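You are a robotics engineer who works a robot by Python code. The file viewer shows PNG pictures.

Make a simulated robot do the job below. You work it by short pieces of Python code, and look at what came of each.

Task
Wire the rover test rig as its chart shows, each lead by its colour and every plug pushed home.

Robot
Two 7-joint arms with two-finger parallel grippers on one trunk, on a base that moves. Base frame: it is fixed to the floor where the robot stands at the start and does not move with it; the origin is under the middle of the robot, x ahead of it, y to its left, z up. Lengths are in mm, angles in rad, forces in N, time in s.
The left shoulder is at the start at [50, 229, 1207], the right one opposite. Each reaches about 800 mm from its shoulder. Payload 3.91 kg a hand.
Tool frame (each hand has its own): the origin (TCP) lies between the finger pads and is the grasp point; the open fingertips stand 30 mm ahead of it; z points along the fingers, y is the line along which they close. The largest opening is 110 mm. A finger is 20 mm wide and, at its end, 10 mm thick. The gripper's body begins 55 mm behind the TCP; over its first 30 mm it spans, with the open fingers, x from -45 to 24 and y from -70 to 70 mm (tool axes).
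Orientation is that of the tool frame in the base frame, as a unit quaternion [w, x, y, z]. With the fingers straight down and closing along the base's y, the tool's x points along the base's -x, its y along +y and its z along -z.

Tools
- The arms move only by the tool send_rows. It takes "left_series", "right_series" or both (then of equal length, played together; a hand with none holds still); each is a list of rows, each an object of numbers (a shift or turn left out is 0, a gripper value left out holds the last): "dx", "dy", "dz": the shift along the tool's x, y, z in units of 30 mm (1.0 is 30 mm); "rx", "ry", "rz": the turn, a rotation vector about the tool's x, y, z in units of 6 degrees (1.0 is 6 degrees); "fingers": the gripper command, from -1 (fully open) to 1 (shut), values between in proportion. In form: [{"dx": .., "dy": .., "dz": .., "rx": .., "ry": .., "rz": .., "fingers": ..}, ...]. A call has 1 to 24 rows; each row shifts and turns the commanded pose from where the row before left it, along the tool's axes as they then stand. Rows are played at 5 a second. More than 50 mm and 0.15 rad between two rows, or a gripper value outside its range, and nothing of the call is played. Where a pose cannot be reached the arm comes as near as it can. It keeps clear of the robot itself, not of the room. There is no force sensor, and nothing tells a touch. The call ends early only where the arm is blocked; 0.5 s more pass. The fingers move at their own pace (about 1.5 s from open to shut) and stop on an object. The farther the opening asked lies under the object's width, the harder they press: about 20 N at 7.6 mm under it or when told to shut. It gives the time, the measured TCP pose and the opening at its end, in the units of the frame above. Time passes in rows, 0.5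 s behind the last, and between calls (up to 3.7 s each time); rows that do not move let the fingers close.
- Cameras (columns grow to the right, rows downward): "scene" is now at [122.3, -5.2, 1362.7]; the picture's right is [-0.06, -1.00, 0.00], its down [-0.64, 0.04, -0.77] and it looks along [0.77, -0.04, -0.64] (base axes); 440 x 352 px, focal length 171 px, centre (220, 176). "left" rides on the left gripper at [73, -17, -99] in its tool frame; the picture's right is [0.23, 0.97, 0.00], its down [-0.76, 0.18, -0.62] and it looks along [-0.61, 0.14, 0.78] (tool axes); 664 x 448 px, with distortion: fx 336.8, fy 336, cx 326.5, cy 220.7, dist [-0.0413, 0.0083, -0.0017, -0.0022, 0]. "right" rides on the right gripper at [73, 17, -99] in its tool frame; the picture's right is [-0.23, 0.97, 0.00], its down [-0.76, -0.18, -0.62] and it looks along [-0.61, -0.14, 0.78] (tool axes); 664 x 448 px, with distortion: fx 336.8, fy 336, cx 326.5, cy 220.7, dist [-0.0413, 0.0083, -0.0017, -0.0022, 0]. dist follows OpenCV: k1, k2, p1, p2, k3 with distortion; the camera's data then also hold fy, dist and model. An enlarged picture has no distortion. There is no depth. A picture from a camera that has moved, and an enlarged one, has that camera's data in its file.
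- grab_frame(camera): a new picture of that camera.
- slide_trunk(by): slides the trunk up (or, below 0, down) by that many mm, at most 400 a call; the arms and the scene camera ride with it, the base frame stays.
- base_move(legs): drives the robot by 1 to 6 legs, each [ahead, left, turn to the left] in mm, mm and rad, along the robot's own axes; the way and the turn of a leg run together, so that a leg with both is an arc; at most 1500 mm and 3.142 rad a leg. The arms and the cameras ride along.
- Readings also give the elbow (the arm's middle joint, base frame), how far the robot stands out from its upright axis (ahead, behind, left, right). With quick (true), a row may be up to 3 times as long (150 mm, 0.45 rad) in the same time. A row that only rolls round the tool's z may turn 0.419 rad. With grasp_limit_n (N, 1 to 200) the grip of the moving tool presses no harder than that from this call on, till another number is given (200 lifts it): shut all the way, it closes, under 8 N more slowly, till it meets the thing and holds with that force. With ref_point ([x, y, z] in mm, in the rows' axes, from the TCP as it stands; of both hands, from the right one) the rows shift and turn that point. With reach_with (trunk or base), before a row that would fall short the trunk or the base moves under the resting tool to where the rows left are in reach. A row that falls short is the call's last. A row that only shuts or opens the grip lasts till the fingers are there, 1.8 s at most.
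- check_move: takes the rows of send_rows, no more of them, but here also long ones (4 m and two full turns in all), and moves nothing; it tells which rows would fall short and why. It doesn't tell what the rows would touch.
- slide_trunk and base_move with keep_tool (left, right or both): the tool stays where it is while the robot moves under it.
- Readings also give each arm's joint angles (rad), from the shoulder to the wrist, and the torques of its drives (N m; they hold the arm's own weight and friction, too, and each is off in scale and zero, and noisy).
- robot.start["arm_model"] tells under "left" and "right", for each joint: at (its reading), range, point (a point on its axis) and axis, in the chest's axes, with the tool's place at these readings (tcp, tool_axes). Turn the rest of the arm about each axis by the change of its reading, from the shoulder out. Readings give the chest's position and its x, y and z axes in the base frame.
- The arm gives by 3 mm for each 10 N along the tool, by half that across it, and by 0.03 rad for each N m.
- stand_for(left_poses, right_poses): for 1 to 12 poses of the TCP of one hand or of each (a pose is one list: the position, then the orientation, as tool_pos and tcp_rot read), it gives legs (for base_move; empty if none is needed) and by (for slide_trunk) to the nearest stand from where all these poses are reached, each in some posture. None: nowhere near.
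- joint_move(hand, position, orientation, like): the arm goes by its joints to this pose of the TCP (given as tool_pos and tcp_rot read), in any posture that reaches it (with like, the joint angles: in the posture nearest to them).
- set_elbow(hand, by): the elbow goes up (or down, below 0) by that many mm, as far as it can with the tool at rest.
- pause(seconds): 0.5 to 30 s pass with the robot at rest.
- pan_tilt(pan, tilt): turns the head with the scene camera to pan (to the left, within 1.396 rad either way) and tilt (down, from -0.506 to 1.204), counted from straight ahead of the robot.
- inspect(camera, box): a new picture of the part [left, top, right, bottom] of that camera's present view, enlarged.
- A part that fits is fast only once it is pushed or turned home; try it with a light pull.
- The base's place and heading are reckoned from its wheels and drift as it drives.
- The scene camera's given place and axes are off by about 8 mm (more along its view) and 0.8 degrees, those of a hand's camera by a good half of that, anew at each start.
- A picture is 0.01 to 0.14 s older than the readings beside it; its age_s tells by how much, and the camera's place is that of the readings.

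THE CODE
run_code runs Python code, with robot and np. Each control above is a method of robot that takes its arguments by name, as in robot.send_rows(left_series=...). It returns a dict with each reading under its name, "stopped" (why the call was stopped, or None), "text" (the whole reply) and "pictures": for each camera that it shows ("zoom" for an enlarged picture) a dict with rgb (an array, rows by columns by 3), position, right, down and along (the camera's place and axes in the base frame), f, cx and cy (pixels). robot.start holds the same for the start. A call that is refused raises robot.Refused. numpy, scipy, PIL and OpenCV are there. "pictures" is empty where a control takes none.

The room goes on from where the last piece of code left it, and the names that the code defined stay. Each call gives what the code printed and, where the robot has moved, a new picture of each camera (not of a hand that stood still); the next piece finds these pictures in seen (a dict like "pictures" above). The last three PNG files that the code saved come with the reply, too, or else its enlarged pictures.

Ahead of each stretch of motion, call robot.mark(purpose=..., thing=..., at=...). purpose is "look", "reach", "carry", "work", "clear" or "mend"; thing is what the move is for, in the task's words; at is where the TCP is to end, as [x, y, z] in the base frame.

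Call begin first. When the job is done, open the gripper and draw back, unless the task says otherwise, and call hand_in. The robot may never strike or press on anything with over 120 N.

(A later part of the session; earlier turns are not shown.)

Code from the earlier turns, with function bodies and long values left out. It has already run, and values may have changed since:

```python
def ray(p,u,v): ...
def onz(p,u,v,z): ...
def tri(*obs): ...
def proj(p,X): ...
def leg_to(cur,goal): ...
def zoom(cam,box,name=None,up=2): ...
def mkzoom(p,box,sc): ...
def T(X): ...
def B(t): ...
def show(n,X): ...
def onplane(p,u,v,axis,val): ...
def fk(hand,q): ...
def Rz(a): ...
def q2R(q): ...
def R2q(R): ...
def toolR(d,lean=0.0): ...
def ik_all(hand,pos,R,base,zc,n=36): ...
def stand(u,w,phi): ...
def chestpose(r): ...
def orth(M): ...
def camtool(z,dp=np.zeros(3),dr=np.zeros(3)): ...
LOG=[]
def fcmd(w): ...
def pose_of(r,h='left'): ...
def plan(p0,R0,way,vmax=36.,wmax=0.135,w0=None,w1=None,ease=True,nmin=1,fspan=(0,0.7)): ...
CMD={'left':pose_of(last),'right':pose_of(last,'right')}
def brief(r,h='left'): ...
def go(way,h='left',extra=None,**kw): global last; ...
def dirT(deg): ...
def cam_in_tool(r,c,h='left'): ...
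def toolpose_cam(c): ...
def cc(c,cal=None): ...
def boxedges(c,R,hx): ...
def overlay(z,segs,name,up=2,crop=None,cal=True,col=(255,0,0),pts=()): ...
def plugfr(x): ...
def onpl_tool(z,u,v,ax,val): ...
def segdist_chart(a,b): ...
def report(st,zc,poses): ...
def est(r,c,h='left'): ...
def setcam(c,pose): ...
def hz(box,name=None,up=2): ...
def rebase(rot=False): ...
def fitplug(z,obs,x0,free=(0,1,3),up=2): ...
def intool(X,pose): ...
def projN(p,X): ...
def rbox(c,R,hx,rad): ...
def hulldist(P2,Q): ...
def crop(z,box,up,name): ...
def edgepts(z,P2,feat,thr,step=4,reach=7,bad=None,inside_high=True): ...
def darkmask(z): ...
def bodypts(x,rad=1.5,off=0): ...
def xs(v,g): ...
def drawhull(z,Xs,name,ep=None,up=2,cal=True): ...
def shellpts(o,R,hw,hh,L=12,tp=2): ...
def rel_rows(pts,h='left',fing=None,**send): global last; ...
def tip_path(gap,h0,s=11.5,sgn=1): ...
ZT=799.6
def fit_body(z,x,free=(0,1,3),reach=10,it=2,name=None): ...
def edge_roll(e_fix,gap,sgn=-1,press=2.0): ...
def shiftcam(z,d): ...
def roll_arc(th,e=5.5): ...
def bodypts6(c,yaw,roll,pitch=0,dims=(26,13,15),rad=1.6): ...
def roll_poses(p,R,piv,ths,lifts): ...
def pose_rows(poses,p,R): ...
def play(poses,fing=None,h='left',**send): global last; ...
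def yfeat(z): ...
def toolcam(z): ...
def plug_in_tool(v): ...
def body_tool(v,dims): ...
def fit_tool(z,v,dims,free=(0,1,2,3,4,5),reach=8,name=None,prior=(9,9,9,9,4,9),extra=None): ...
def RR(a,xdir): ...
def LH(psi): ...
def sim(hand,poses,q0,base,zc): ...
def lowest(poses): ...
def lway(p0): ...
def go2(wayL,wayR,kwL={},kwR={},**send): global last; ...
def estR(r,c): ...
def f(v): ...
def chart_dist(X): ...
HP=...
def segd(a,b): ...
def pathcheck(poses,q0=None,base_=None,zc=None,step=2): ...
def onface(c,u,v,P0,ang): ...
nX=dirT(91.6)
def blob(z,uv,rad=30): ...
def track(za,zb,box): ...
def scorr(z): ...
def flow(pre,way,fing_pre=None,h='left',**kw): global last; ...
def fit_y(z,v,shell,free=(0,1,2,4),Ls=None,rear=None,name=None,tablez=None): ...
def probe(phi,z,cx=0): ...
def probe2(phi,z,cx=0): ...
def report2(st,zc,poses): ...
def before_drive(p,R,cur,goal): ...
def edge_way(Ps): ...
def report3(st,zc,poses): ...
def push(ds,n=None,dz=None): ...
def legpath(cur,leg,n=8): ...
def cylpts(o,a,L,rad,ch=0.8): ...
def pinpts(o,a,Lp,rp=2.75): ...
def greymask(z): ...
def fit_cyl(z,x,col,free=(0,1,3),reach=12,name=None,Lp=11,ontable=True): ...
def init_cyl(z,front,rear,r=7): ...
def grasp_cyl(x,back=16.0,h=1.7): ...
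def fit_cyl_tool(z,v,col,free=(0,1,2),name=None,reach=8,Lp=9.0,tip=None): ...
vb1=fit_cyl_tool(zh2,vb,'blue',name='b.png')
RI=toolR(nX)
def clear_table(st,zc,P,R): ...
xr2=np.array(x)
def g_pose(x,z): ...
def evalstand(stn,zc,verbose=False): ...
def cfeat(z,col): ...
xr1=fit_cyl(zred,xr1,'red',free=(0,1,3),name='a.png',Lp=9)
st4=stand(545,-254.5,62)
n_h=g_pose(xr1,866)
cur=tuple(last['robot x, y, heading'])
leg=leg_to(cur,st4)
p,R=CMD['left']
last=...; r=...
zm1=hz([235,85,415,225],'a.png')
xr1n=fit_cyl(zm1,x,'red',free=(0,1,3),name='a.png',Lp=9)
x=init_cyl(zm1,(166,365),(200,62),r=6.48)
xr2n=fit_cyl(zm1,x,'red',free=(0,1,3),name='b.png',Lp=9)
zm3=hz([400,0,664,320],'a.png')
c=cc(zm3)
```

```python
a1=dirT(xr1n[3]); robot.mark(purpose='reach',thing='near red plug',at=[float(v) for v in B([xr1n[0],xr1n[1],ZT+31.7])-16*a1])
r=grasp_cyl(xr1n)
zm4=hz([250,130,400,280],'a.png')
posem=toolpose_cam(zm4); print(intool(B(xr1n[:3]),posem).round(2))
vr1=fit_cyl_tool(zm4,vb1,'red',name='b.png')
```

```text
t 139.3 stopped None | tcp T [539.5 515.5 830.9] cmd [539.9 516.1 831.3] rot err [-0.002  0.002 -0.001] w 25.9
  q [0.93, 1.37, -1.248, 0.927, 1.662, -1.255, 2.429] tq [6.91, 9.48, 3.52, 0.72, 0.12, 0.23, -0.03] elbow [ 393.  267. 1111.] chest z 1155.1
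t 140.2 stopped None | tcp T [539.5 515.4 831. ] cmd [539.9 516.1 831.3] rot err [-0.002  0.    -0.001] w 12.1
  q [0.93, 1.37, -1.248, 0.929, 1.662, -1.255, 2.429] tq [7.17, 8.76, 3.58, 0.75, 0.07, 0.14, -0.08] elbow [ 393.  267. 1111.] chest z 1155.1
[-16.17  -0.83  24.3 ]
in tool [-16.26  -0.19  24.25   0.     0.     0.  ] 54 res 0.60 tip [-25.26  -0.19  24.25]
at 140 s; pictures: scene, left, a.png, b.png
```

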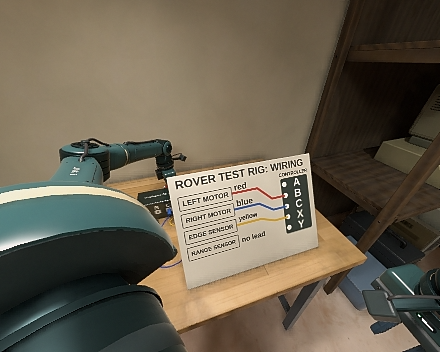

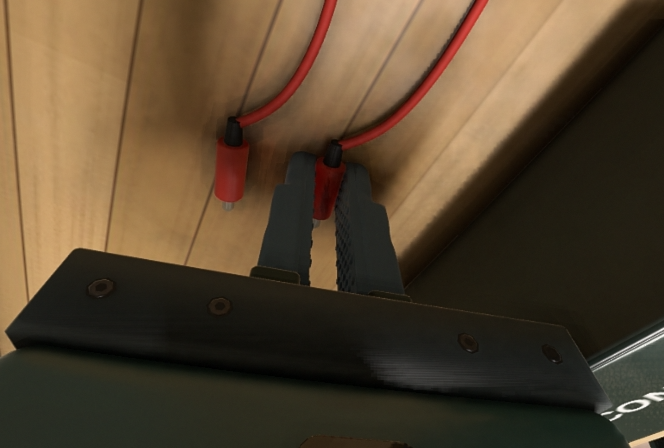

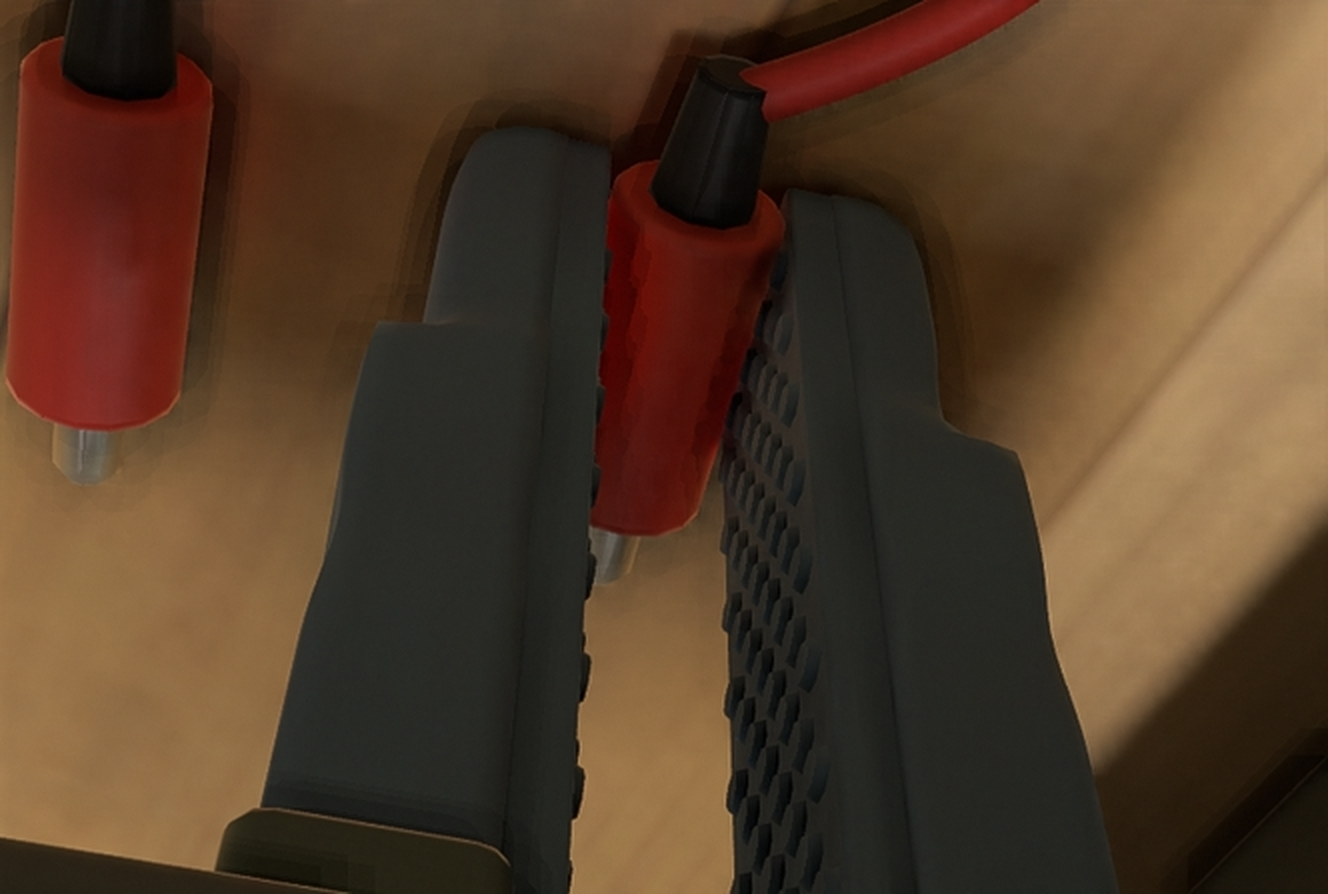

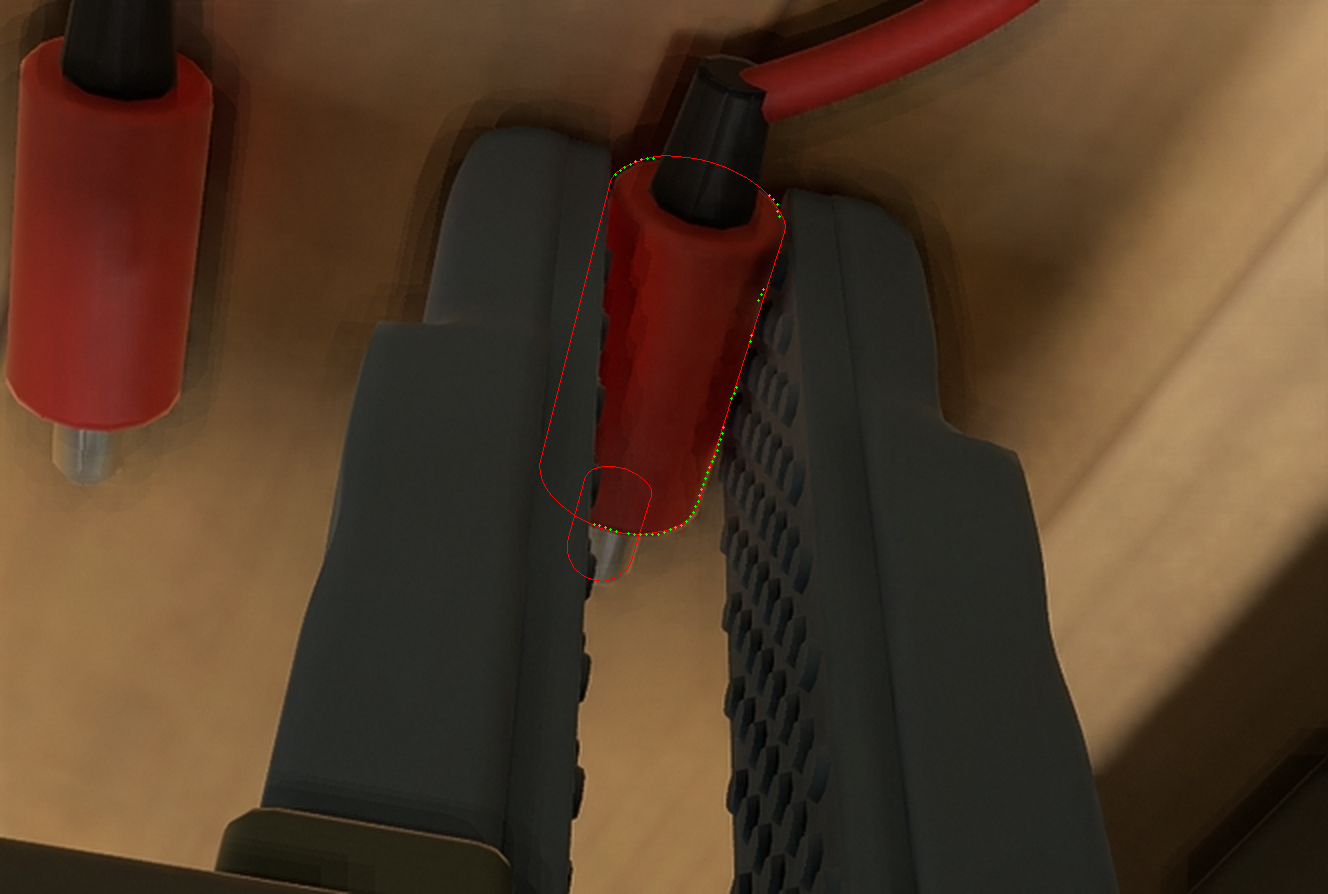

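```python
tipr1=np.array([-25.5,-0.15,24.5]); drift=np.array([2.0,0.5,0])
Bs=B(np.array([489.5,357.9,839.4])+drift); preB=Bs-RI@tipr1-10*nX
p0,R0=CMD['left']
way=[(p0+[0,0,50],toolR(dirT(190))),(B([530,490,922]),toolR(dirT(170))),(B([497,410,926]),toolR(dirT(120))),(B([484,342,920]),toolR(dirT(94),0.05)),(preB+[0,0,32],toolR(nX,0.03)),(preB+[0,0,5],RI)]
rows,poses=plan(p0,R0,way); print(len(rows)); pathcheck(poses,step=1)
for p,R in poses: print(T(p+R@tipr1).round(),end=' ')
print(robot.check_move(left_series=rows)['text'])
```

```text
17
0 [540. 516. 852.] hand 224 low 22 wrist 278 fore 164 upper 167 elb [ 387.  269. 1120.] [ 1.   1.4 -1.2  1.   1.6 -1.3  2.4]
1 [540. 516. 883.] hand 226 low 53 wrist 277 fore 171 upper 175 elb [ 379.  268. 1129.] [ 1.   1.4 -1.2  1.   1.6 -1.4  2.4]
2 [537. 510. 904.] hand 215 low 74 wrist 272 fore 179 upper 185 elb [ 368.  265. 1138.] [ 1.   1.5 -1.2  1.1  1.6 -1.4  2.3]
3 [533. 497. 918.] hand 196 low 89 wrist 262 fore 186 upper 198 elb [ 353.  259. 1147.] [ 1.   1.5 -1.2  1.2  1.6 -1.4  2.2]
4 [528. 486. 922.] hand 183 low 93 wrist 251 fore 190 upper 208 elb [ 341.  254. 1154.] [ 1.   1.6 -1.2  1.3  1.6 -1.4  2.1]
5 [524. 475. 924.] hand 173 low 94 wrist 242 fore 191 upper 216 elb [ 331.  249. 1161.] [ 1.   1.6 -1.2  1.3  1.6 -1.4  2. ]
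6 [519. 465. 924.] hand 165 low 95 wrist 232 fore 192 upper 224 elb [ 322.  244. 1167.] [ 1.   1.7 -1.2  1.4  1.7 -1.4  1.9]
7 [514. 453. 925.] hand 158 low 96 wrist 223 fore 191 upper 232 elb [ 312.  238. 1174.] [ 1.   1.7 -1.2  1.5  1.7 -1.4  1.8]
8 [508. 441. 926.] hand 135 low 96 wrist 212 fore 189 upper 239 elb [ 303.  232. 1180.] [ 1.   1.8 -1.3  1.5  1.7 -1.3  1.7]
9 [503. 429. 926.] hand 113 low 96 wrist 202 fore 186 upper 246 elb [ 294.  225. 1187.] [ 1.   1.8 -1.3  1.6  1.7 -1.3  1.6]
10 [498. 415. 926.] hand 91 low 96 wrist 190 fore 181 upper 252 elb [ 285.  217. 1193.] [ 1.   1.8 -1.3  1.6  1.7 -1.3  1.5]
11 [493. 398. 926.] hand 71 low 96 wrist 179 fore 174 upper 259 elb [ 276.  209. 1200.] [ 1.   1.9 -1.3  1.7  1.7 -1.3  1.3]
12 [486. 379. 925.] hand 59 low 95 wrist 167 fore 166 upper 265 elb [ 267.  199. 1207.] [ 1.   1.9 -1.3  1.8  1.7 -1.3  1.2]
13 [482. 358. 923.] hand 45 low 93 wrist 153 fore 153 upper 270 elb [ 259.  190. 1213.] [ 1.   2.  -1.4  1.9  1.7 -1.2  1.1]
14 [486. 338. 918.] hand 31 low 88 wrist 134 fore 134 upper 272 elb [ 255.  185. 1215.] [ 1.   2.  -1.4  1.9  1.7 -1.2  1.1]
15 [492. 323. 887.] hand 29 low 57 wrist 109 fore 109 upper 269 elb [ 260.  191. 1213.] [ 1.   2.  -1.5  2.   1.6 -1.1  1.1]
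16 [492. 323. 869.] hand 35 low 39 wrist 106 fore 106 upper 267 elb [ 265.  196. 1209.] [ 1.   1.9 -1.5  2.   1.6 -1.   1.2]
[515. 510. 827.] [515. 512. 858.] [512. 509. 879.] [507. 500. 894.] [504. 492. 898.] [500. 484. 899.] [496. 477. 900.] [493. 468. 901.] [490. 459. 901.] [487. 448. 901.] [485. 436. 901.] [482. 421. 901.] [479. 403. 900.] [478. 382. 897.] [484. 362. 892.] [492. 348. 862.] [492. 348. 844.] every row is in reach
at 140 s; pictures: scene
```

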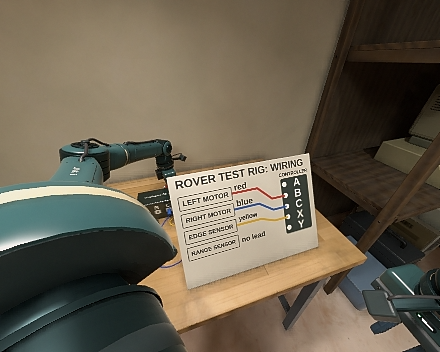

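```python
way=[(p0+[0,0,50],toolR(dirT(190))),(B([530,490,922]),toolR(dirT(170))),(B([497,410,928]),toolR(dirT(120))),(B([484,333,922]),toolR(dirT(93),0.06)),(preB+[0,0,36]-1*nX,toolR(nX,0.04)),(preB+[0,0,5],RI)]
rows,poses=plan(p0,R0,way,vmax=32)
print([T(p+R@tipr1).round().tolist() for p,R in poses[-6:]],[round(chart_dist(p+HP@R.T).min()) for p,R in poses[-6:]])
robot.mark(purpose='carry',thing='red plug to controller socket B',at=[float(v) for v in preB+[0,0,5]])
r=flow([],way,vmax=32)
zn1=hz([295,195,355,260],'a.png'); zn0=hz([250,130,400,280],'b.png')
posen=toolpose_cam(zn1); print(T(posen[0]).round(2),intool(Bs,posen).round(2),(proj(cc(zn1),Bs)*2).round())
```

```text
[[482.0, 417.0, 903.0], [479.0, 394.0, 901.0], [479.0, 371.0, 899.0], [486.0, 352.0, 891.0], [492.0, 347.0, 860.0], [492.0, 348.0, 844.0]] [66, 51, 35, 26, 29, 35]
t 144.0 stopped None | tcp T [493.8 323.1 866.9] cmd [492.3 322.9 868.9] rot err [-0.003 -0.002  0.002] w 12.0
  q [0.979, 1.944, -1.508, 1.991, 1.571, -1.033, 1.161] tq [1.92, 6.77, 3.93, 1.2, 0.07, 0.03, -0.13] elbow [ 268.  198. 1210.] chest z 1156.5
[494.55 322.77 867.06] [-35.78   2.09  27.56] [506. 595.]
at 144 s; pictures: scene, left, a.png, b.png
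```

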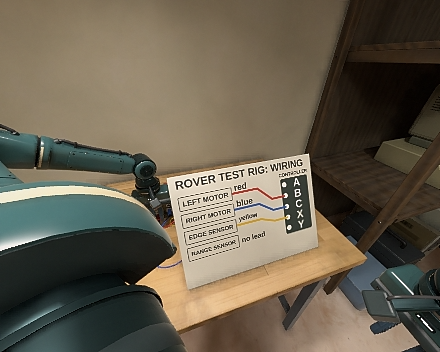

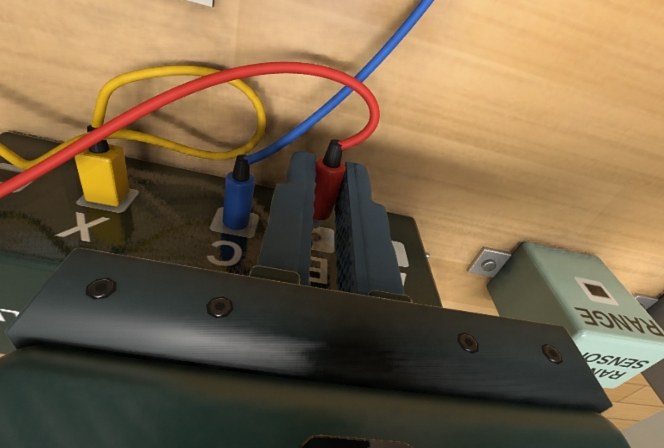

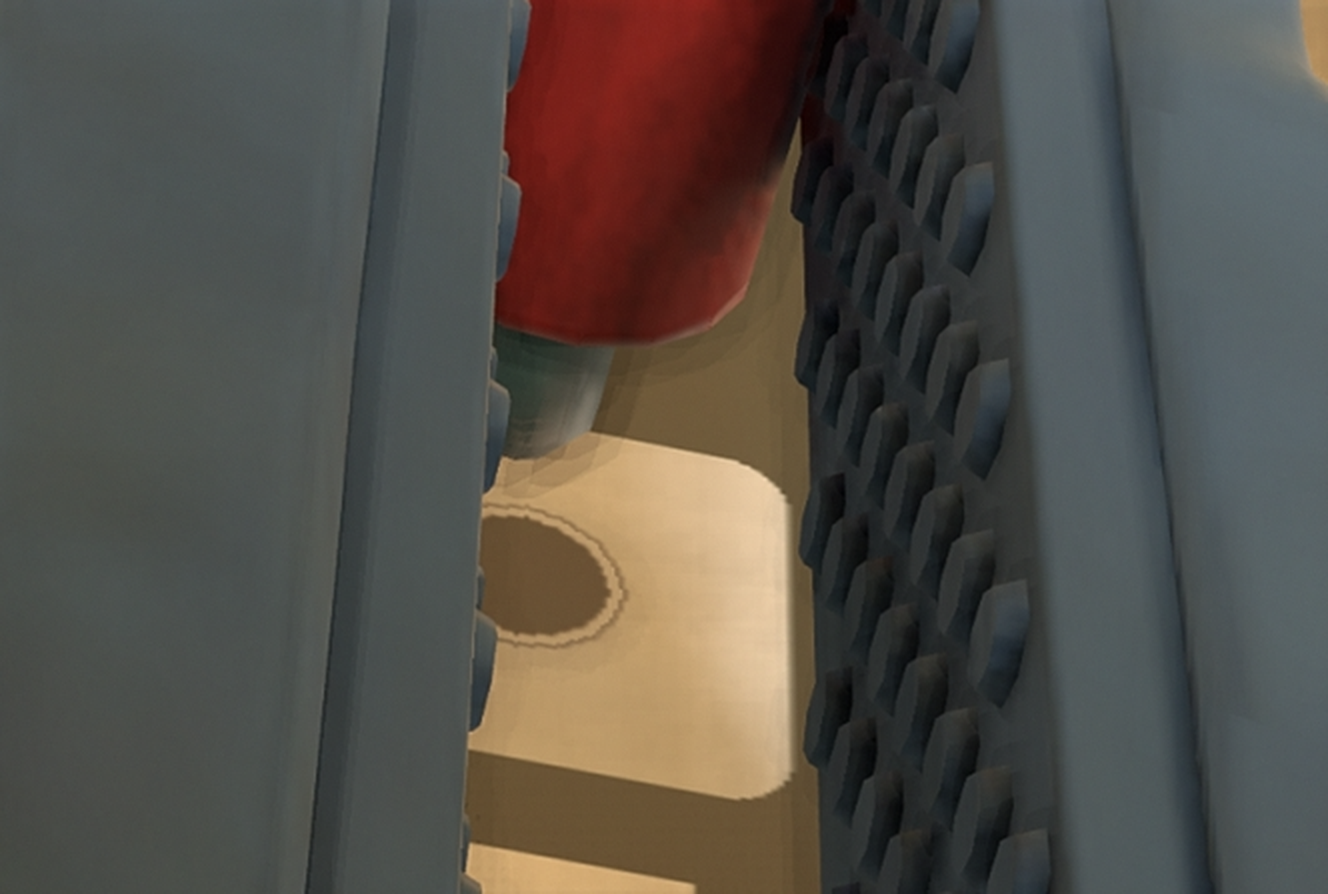

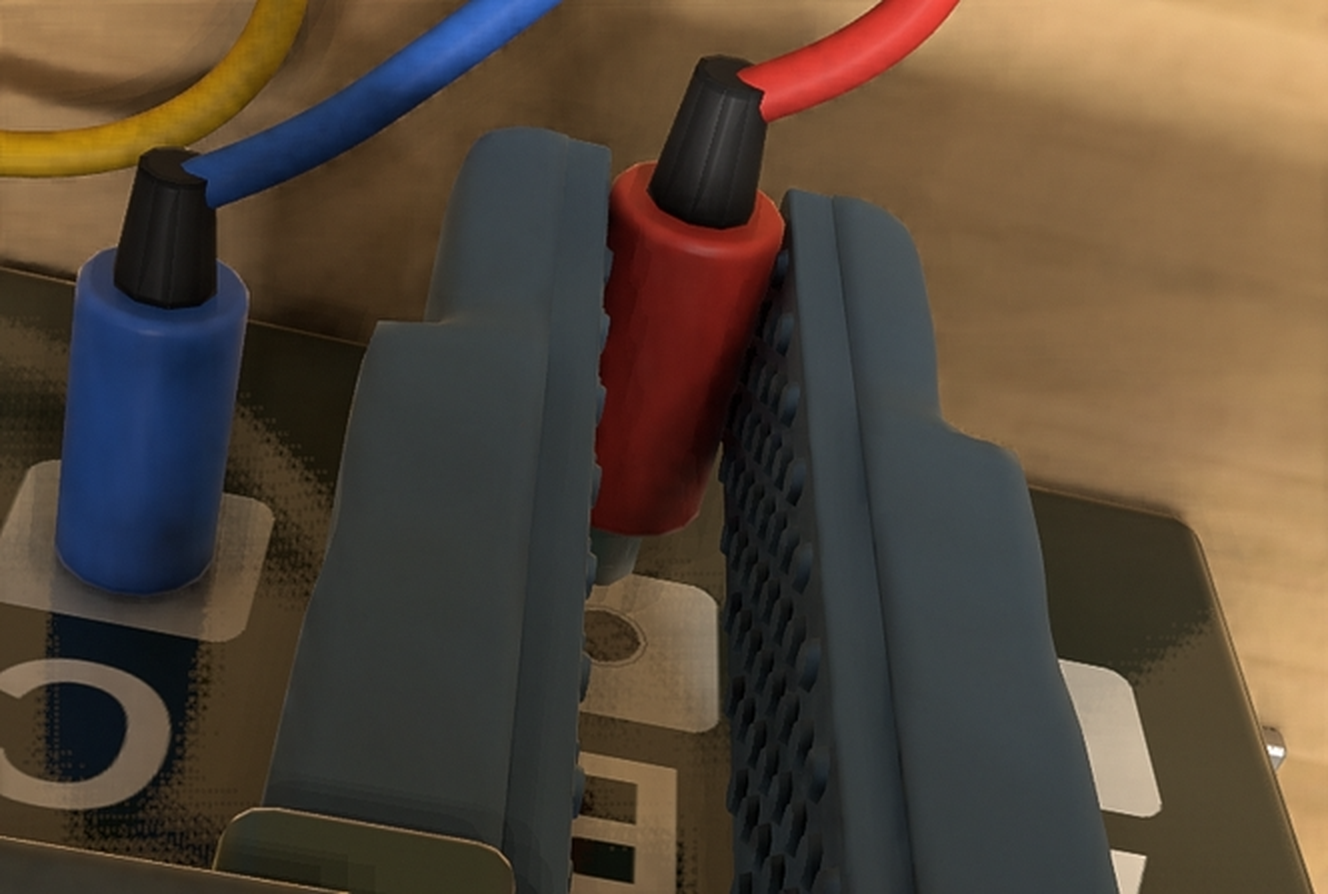

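```python
hB=onz(cc(zn1),529/2,576/2,839.4); print(T(hB).round(2),intool(hB,posen).round(2))
print([ (T(onface(cc(zn1),u/2,v/2,hB,1.6))-T(hB)).round(2) for u,v in [(620,437),(620,777),(792,640)]])
pc,Rc=CMD['left']; off=posen[0]-pc; dl=posen[1]@(intool(hB,posen)-tipr1)+0.4*off
robot.mark(purpose='work',thing='red plug into controller socket B',at=[float(v) for v in pc+dl+9*nX])
r=play([(pc+dl*0.5,Rc),(pc+dl-1.5*nX,Rc)])
zn2=hz([295,195,355,260],'a.png')
pose4=toolpose_cam(zn2); print(T(pose4[0]).round(2),intool(hB,pose4).round(2),(proj(cc(zn2),hB)*2).round(),(proj(toolcam(zn2),tipr1+[-1.5,0,0])*2).round())
```

```text
[490.9  357.23 839.4 ] [-34.63   2.73  27.56]
[array([-3.3 , -0.09, -9.19]), array([-3.7 , -0.1 ,  9.89]), array([-10.14,  -0.28,   0.77])]
t 144.7 stopped None | tcp T [492.4 331.2 863.2] cmd [490.1 330.4 865.1] rot err [0.004 0.005 0.004] w 12.0
  q [0.974, 1.929, -1.511, 1.957, 1.573, -1.033, 1.143] tq [1.9, 6.66, 3.68, 1.25, 0.02, 0.14, -0.09] elbow [ 273.  202. 1208.] chest z 1156.5
[492.73 331.08 862.58] [-26.19   0.89  23.2 ] [526. 474.] [494. 462.]
at 145 s; pictures: scene, left, a.png
```

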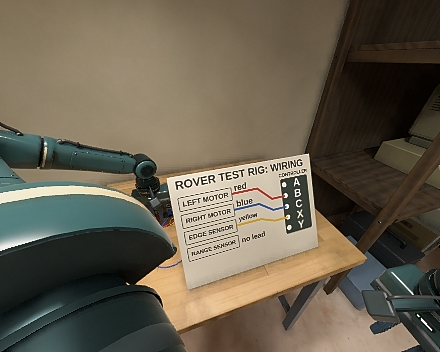

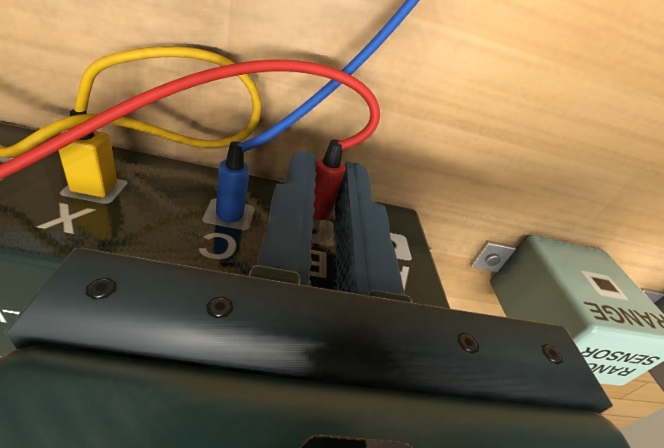

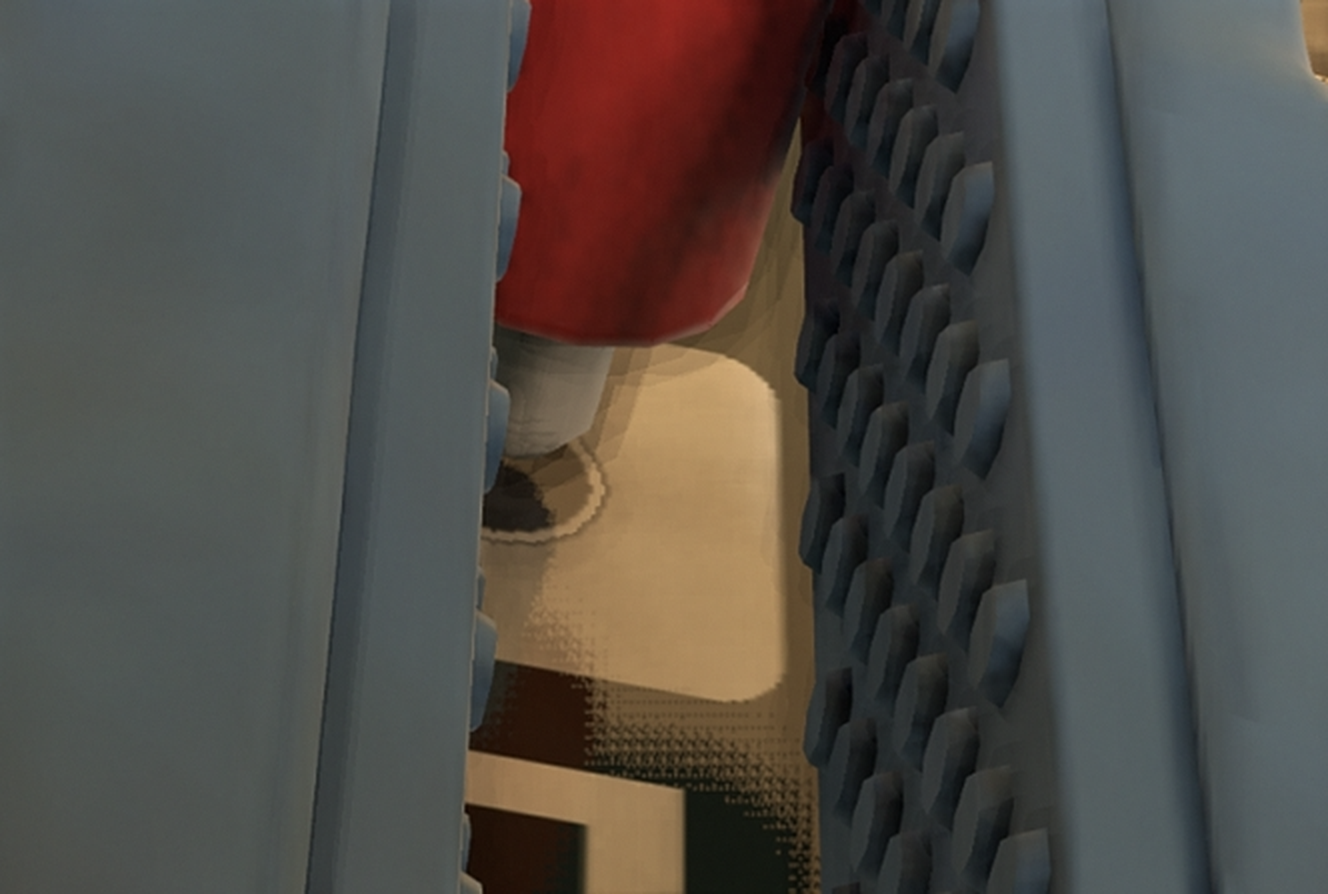

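```python
h4=onpl_tool(zn2,506/2,470/2,0,-26.4); print(h4.round(2))
pc,Rc=CMD['left']; cor=Rc@np.array([0,h4[1]-tipr1[1],h4[2]-tipr1[2]])
r=play([(pc+cor,Rc),(pc+cor+2.5*nX,Rc),(pc+cor+5.5*nX,Rc)])
zn3=hz([295,195,355,260],'a.png')
pose5=toolpose_cam(zn3); print(T(pose5[0]).round(2),intool(hB,pose5).round(2),(proj(cc(zn3),hB)*2).round())
```

```text
[-26.4    0.2   23.44]
t 145.6 stopped None | tcp T [492.5 333.9 864.3] cmd [489.6 335.9 866.1] rot err [-0.005  0.006  0.002] w 12.1
  q [0.974, 1.927, -1.506, 1.943, 1.588, -1.042, 1.124] tq [2.81, 8.81, 4.65, -0.34, -0.33, 0.3, -0.07] elbow [ 272.  202. 1205.] chest z 1156.4
[491.89 333.63 864.33] [-23.78   0.17  24.78] [522. 390.]
at 146 s; pictures: scene, left, a.png
```

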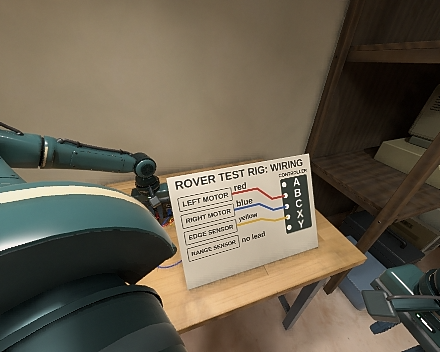

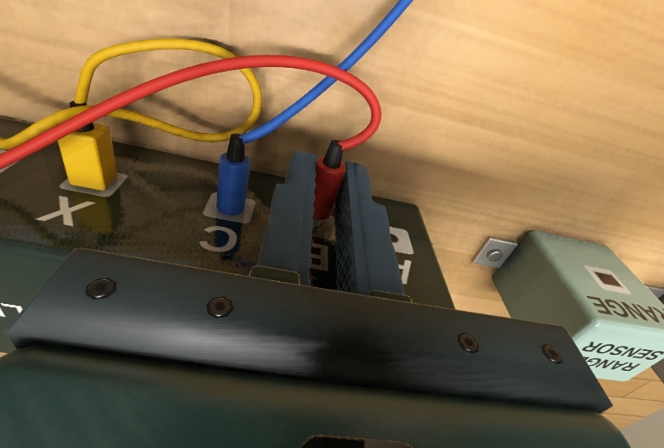

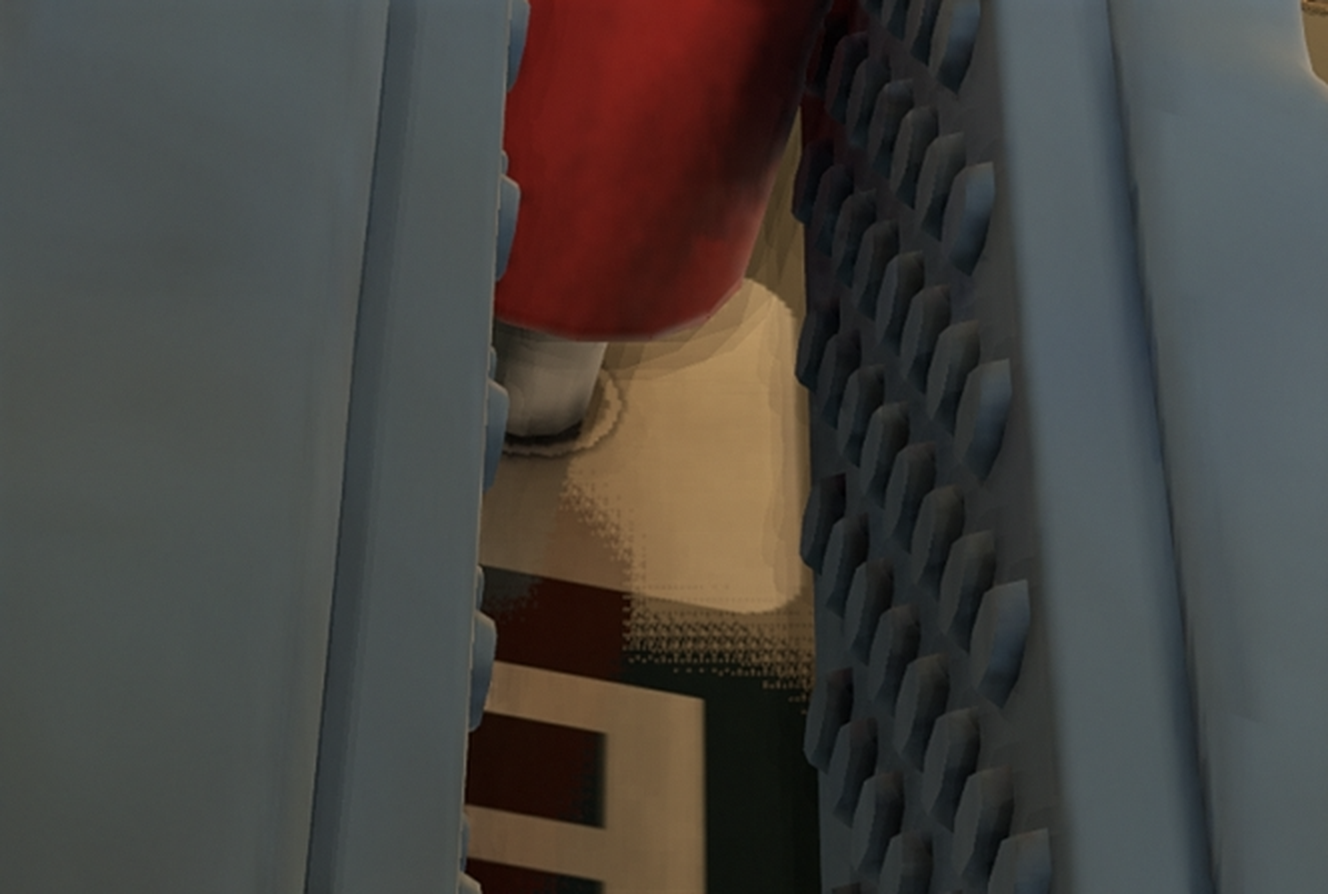

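```python
r=push([3,6,9,11.5,13.5])
zn4=hz([295,195,355,260],'a.png')
pose6=toolpose_cam(zn4); print(T(pose6[0]).round(2),intool(hB,pose6).round(2),(proj(cc(zn4),hB)*2).round())
```

```text
t 146.9 stopped None | tcp T [491.3 343.3 865.5] cmd [489.2 349.4 866.1] rot err [-0.02   0.007 -0.002] w 12.0
  q [0.976, 1.909, -1.501, 1.892, 1.625, -1.052, 1.073] tq [3.97, 11.46, 6.41, -4.78, -2.48, 1.09, -0.01] elbow [ 273.  203. 1204.] chest z 1156.5
[491.27 342.72 864.9 ] [-15.03  -0.03  25.2 ] [572. 189.]
at 147 s; pictures: scene, left, a.png
```

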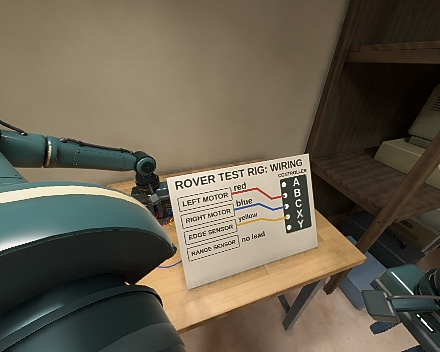

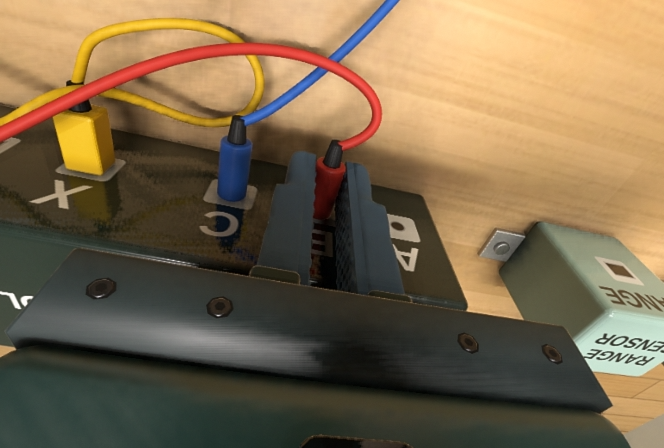

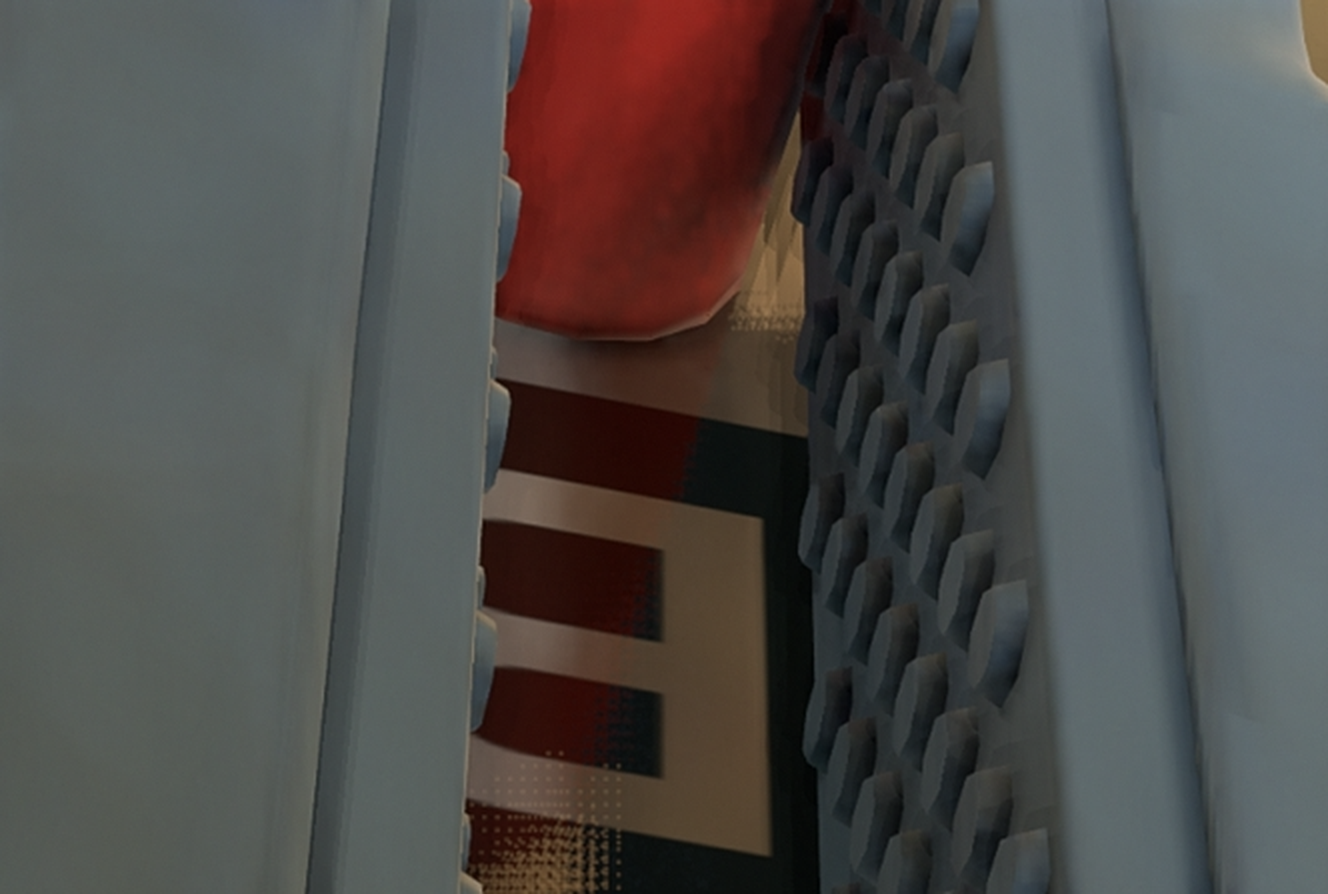

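```python
r=push([-4,-8,-11])
zn5=hz([295,195,355,260],'b.png')
print('pulled',track(zn4,zn5,[255,180,395,400]),track(zn4,zn5,[265,80,380,175]))
zs10=zoom('scene',[120,160,200,224],'a.png')
```

```text
t 147.7 stopped None | tcp T [491.1 342.7 865. ] cmd [489.6 338.4 866.1] rot err [ 0.001 -0.004 -0.002] w 12.0
  q [0.972, 1.923, -1.503, 1.922, 1.595, -1.03, 1.103] tq [0.61, 9.4, 2.39, 1.63, 0.27, -1.31, 0.09] elbow [ 273.  199. 1207.] chest z 1156.4
pulled (-3, 5, 0.95) (0, 0, 0.94)
at 148 s; pictures: scene, b.png, a.png
```

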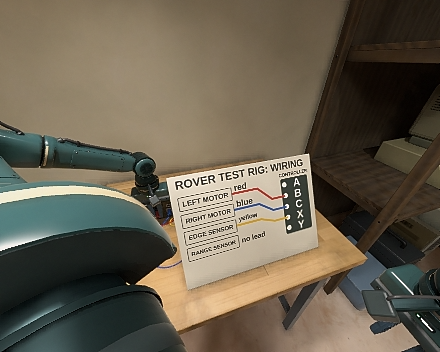

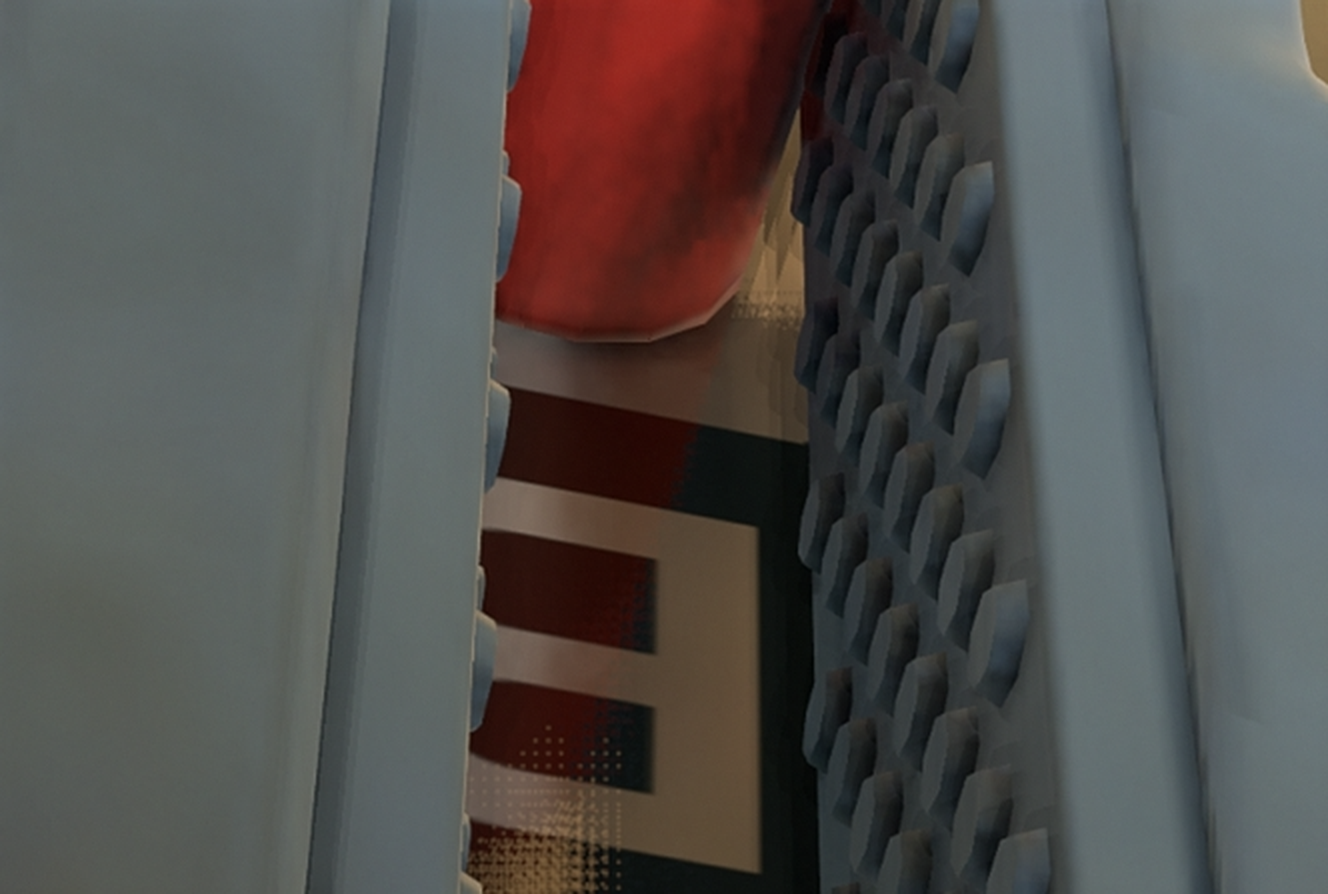

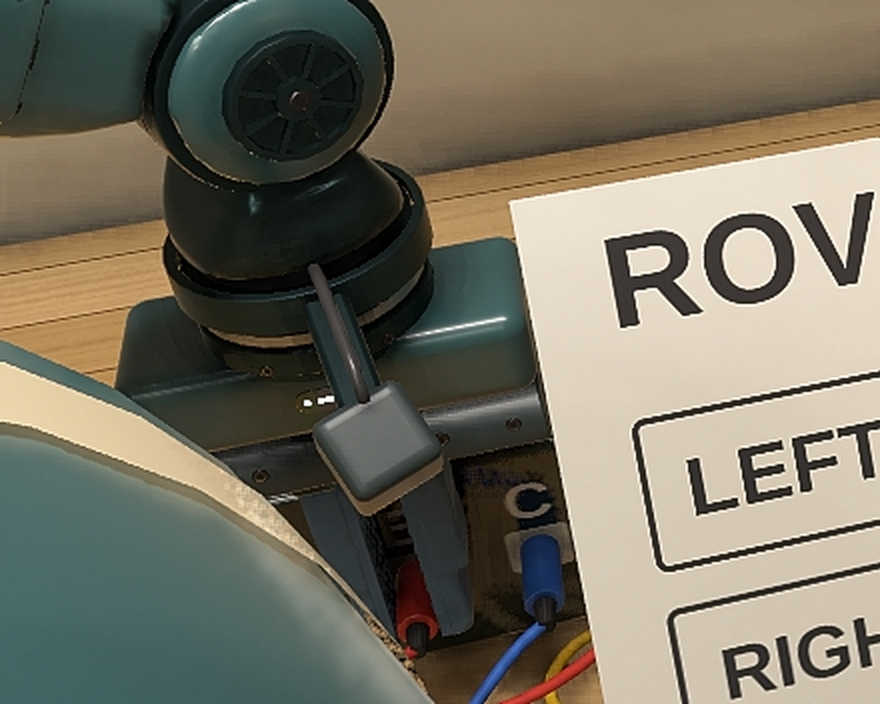

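```python
pc,Rc=CMD['left']; pn=pc+3.6*nX
f_h=g_pose(xr2n,866)
way=[(pn+[0,0,45],toolR(nX,0.04)),(B([488,372,932]),toolR(dirT(100),0.04)),(B([508,470,925]),toolR(dirT(155)))]
rows,poses=plan(pn,Rc,way); pathcheck(poses)
robot.mark(purpose='clear',thing='red plug in socket B',at=[float(v) for v in way[0][0]])
r=play([(pn,Rc),(pn,Rc)],fing=[None,fcmd(24)])
robot.mark(purpose='reach',thing='second red plug',at=[float(v) for v in f_h[0]])
r=flow([],way)
zs11=zoom('scene',[130,185,190,233],'a.png')
```

```text
0 [489. 342. 886.] hand 44 low 56 wrist 125 fore 125 upper 267 elb [ 265.  197. 1211.] [ 1.   1.9 -1.5  1.9  1.6 -1.1  1.1]
2 [488. 373. 932.] hand 51 low 102 wrist 166 fore 165 upper 267 elb [ 265.  197. 1210.] [ 1.   1.9 -1.3  1.8  1.7 -1.3  1.1]
4 [490. 409. 932.] hand 80 low 102 wrist 195 fore 187 upper 257 elb [ 280.  212. 1199.] [ 1.   1.9 -1.3  1.7  1.7 -1.3  1.3]
6 [494. 440. 931.] hand 124 low 101 wrist 220 fore 200 upper 245 elb [ 296.  226. 1187.] [ 1.   1.8 -1.3  1.5  1.7 -1.3  1.5]
8 [500. 462. 928.] hand 166 low 99 wrist 236 fore 202 upper 234 elb [ 311.  237. 1176.] [ 1.   1.7 -1.2  1.4  1.7 -1.4  1.7]
10 [508. 470. 925.] hand 172 low 95 wrist 240 fore 199 upper 227 elb [ 319.  243. 1170.] [ 1.   1.7 -1.2  1.4  1.7 -1.4  1.9]
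t 148.6 stopped None | tcp T [487.1 341.4 864.3] cmd [489.5 342.  866.1] rot err [-0.007 -0.    -0.   ] w 24.1
  q [0.972, 1.925, -1.503, 1.913, 1.607, -1.038, 1.089] tq [1.93, 6.61, 4.33, 0.81, 0.0, 0.02, -0.03] elbow [ 271.  199. 1207.] chest z 1156.4
t 151.1 stopped None | tcp T [508.1 469.5 924. ] cmd [508. 470. 925.] rot err [-0.001  0.003  0.001] w 24.1
  q [0.988, 1.679, -1.201, 1.353, 1.677, -1.382, 1.888] tq [4.6, 8.79, 4.61, 0.97, 0.01, 0.25, -0.1] elbow [ 325.  244. 1168.] chest z 1153.1
at 151 s; pictures: scene, left, a.png
```

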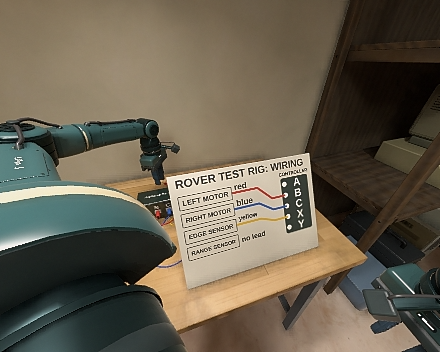

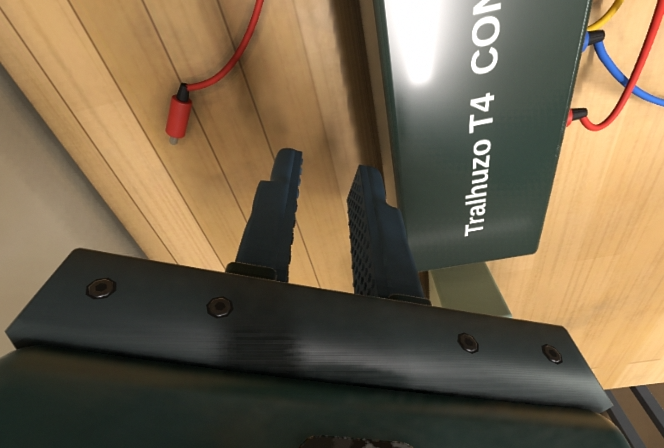

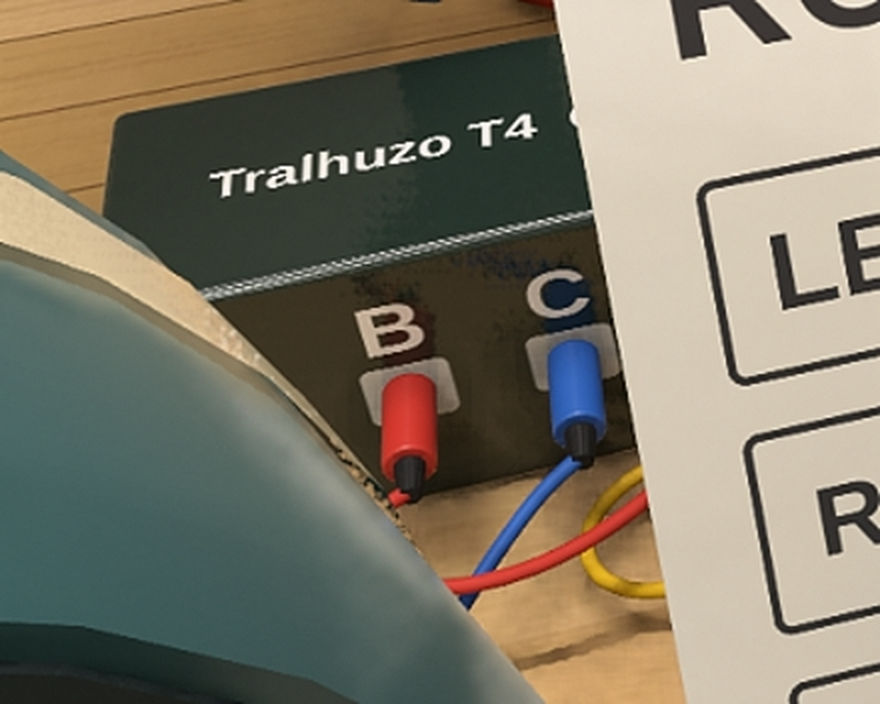

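```python
zo1=hz([130,65,250,160],'a.png'); zo2=hz([200,0,664,130],'b.png')
Lf=robot.grab_frame(camera='left')['pictures']['left']
print(zo1['rgb'].shape)
```

```text
(447, 664, 3)
at 151 s; pictures: a.png, b.png
```

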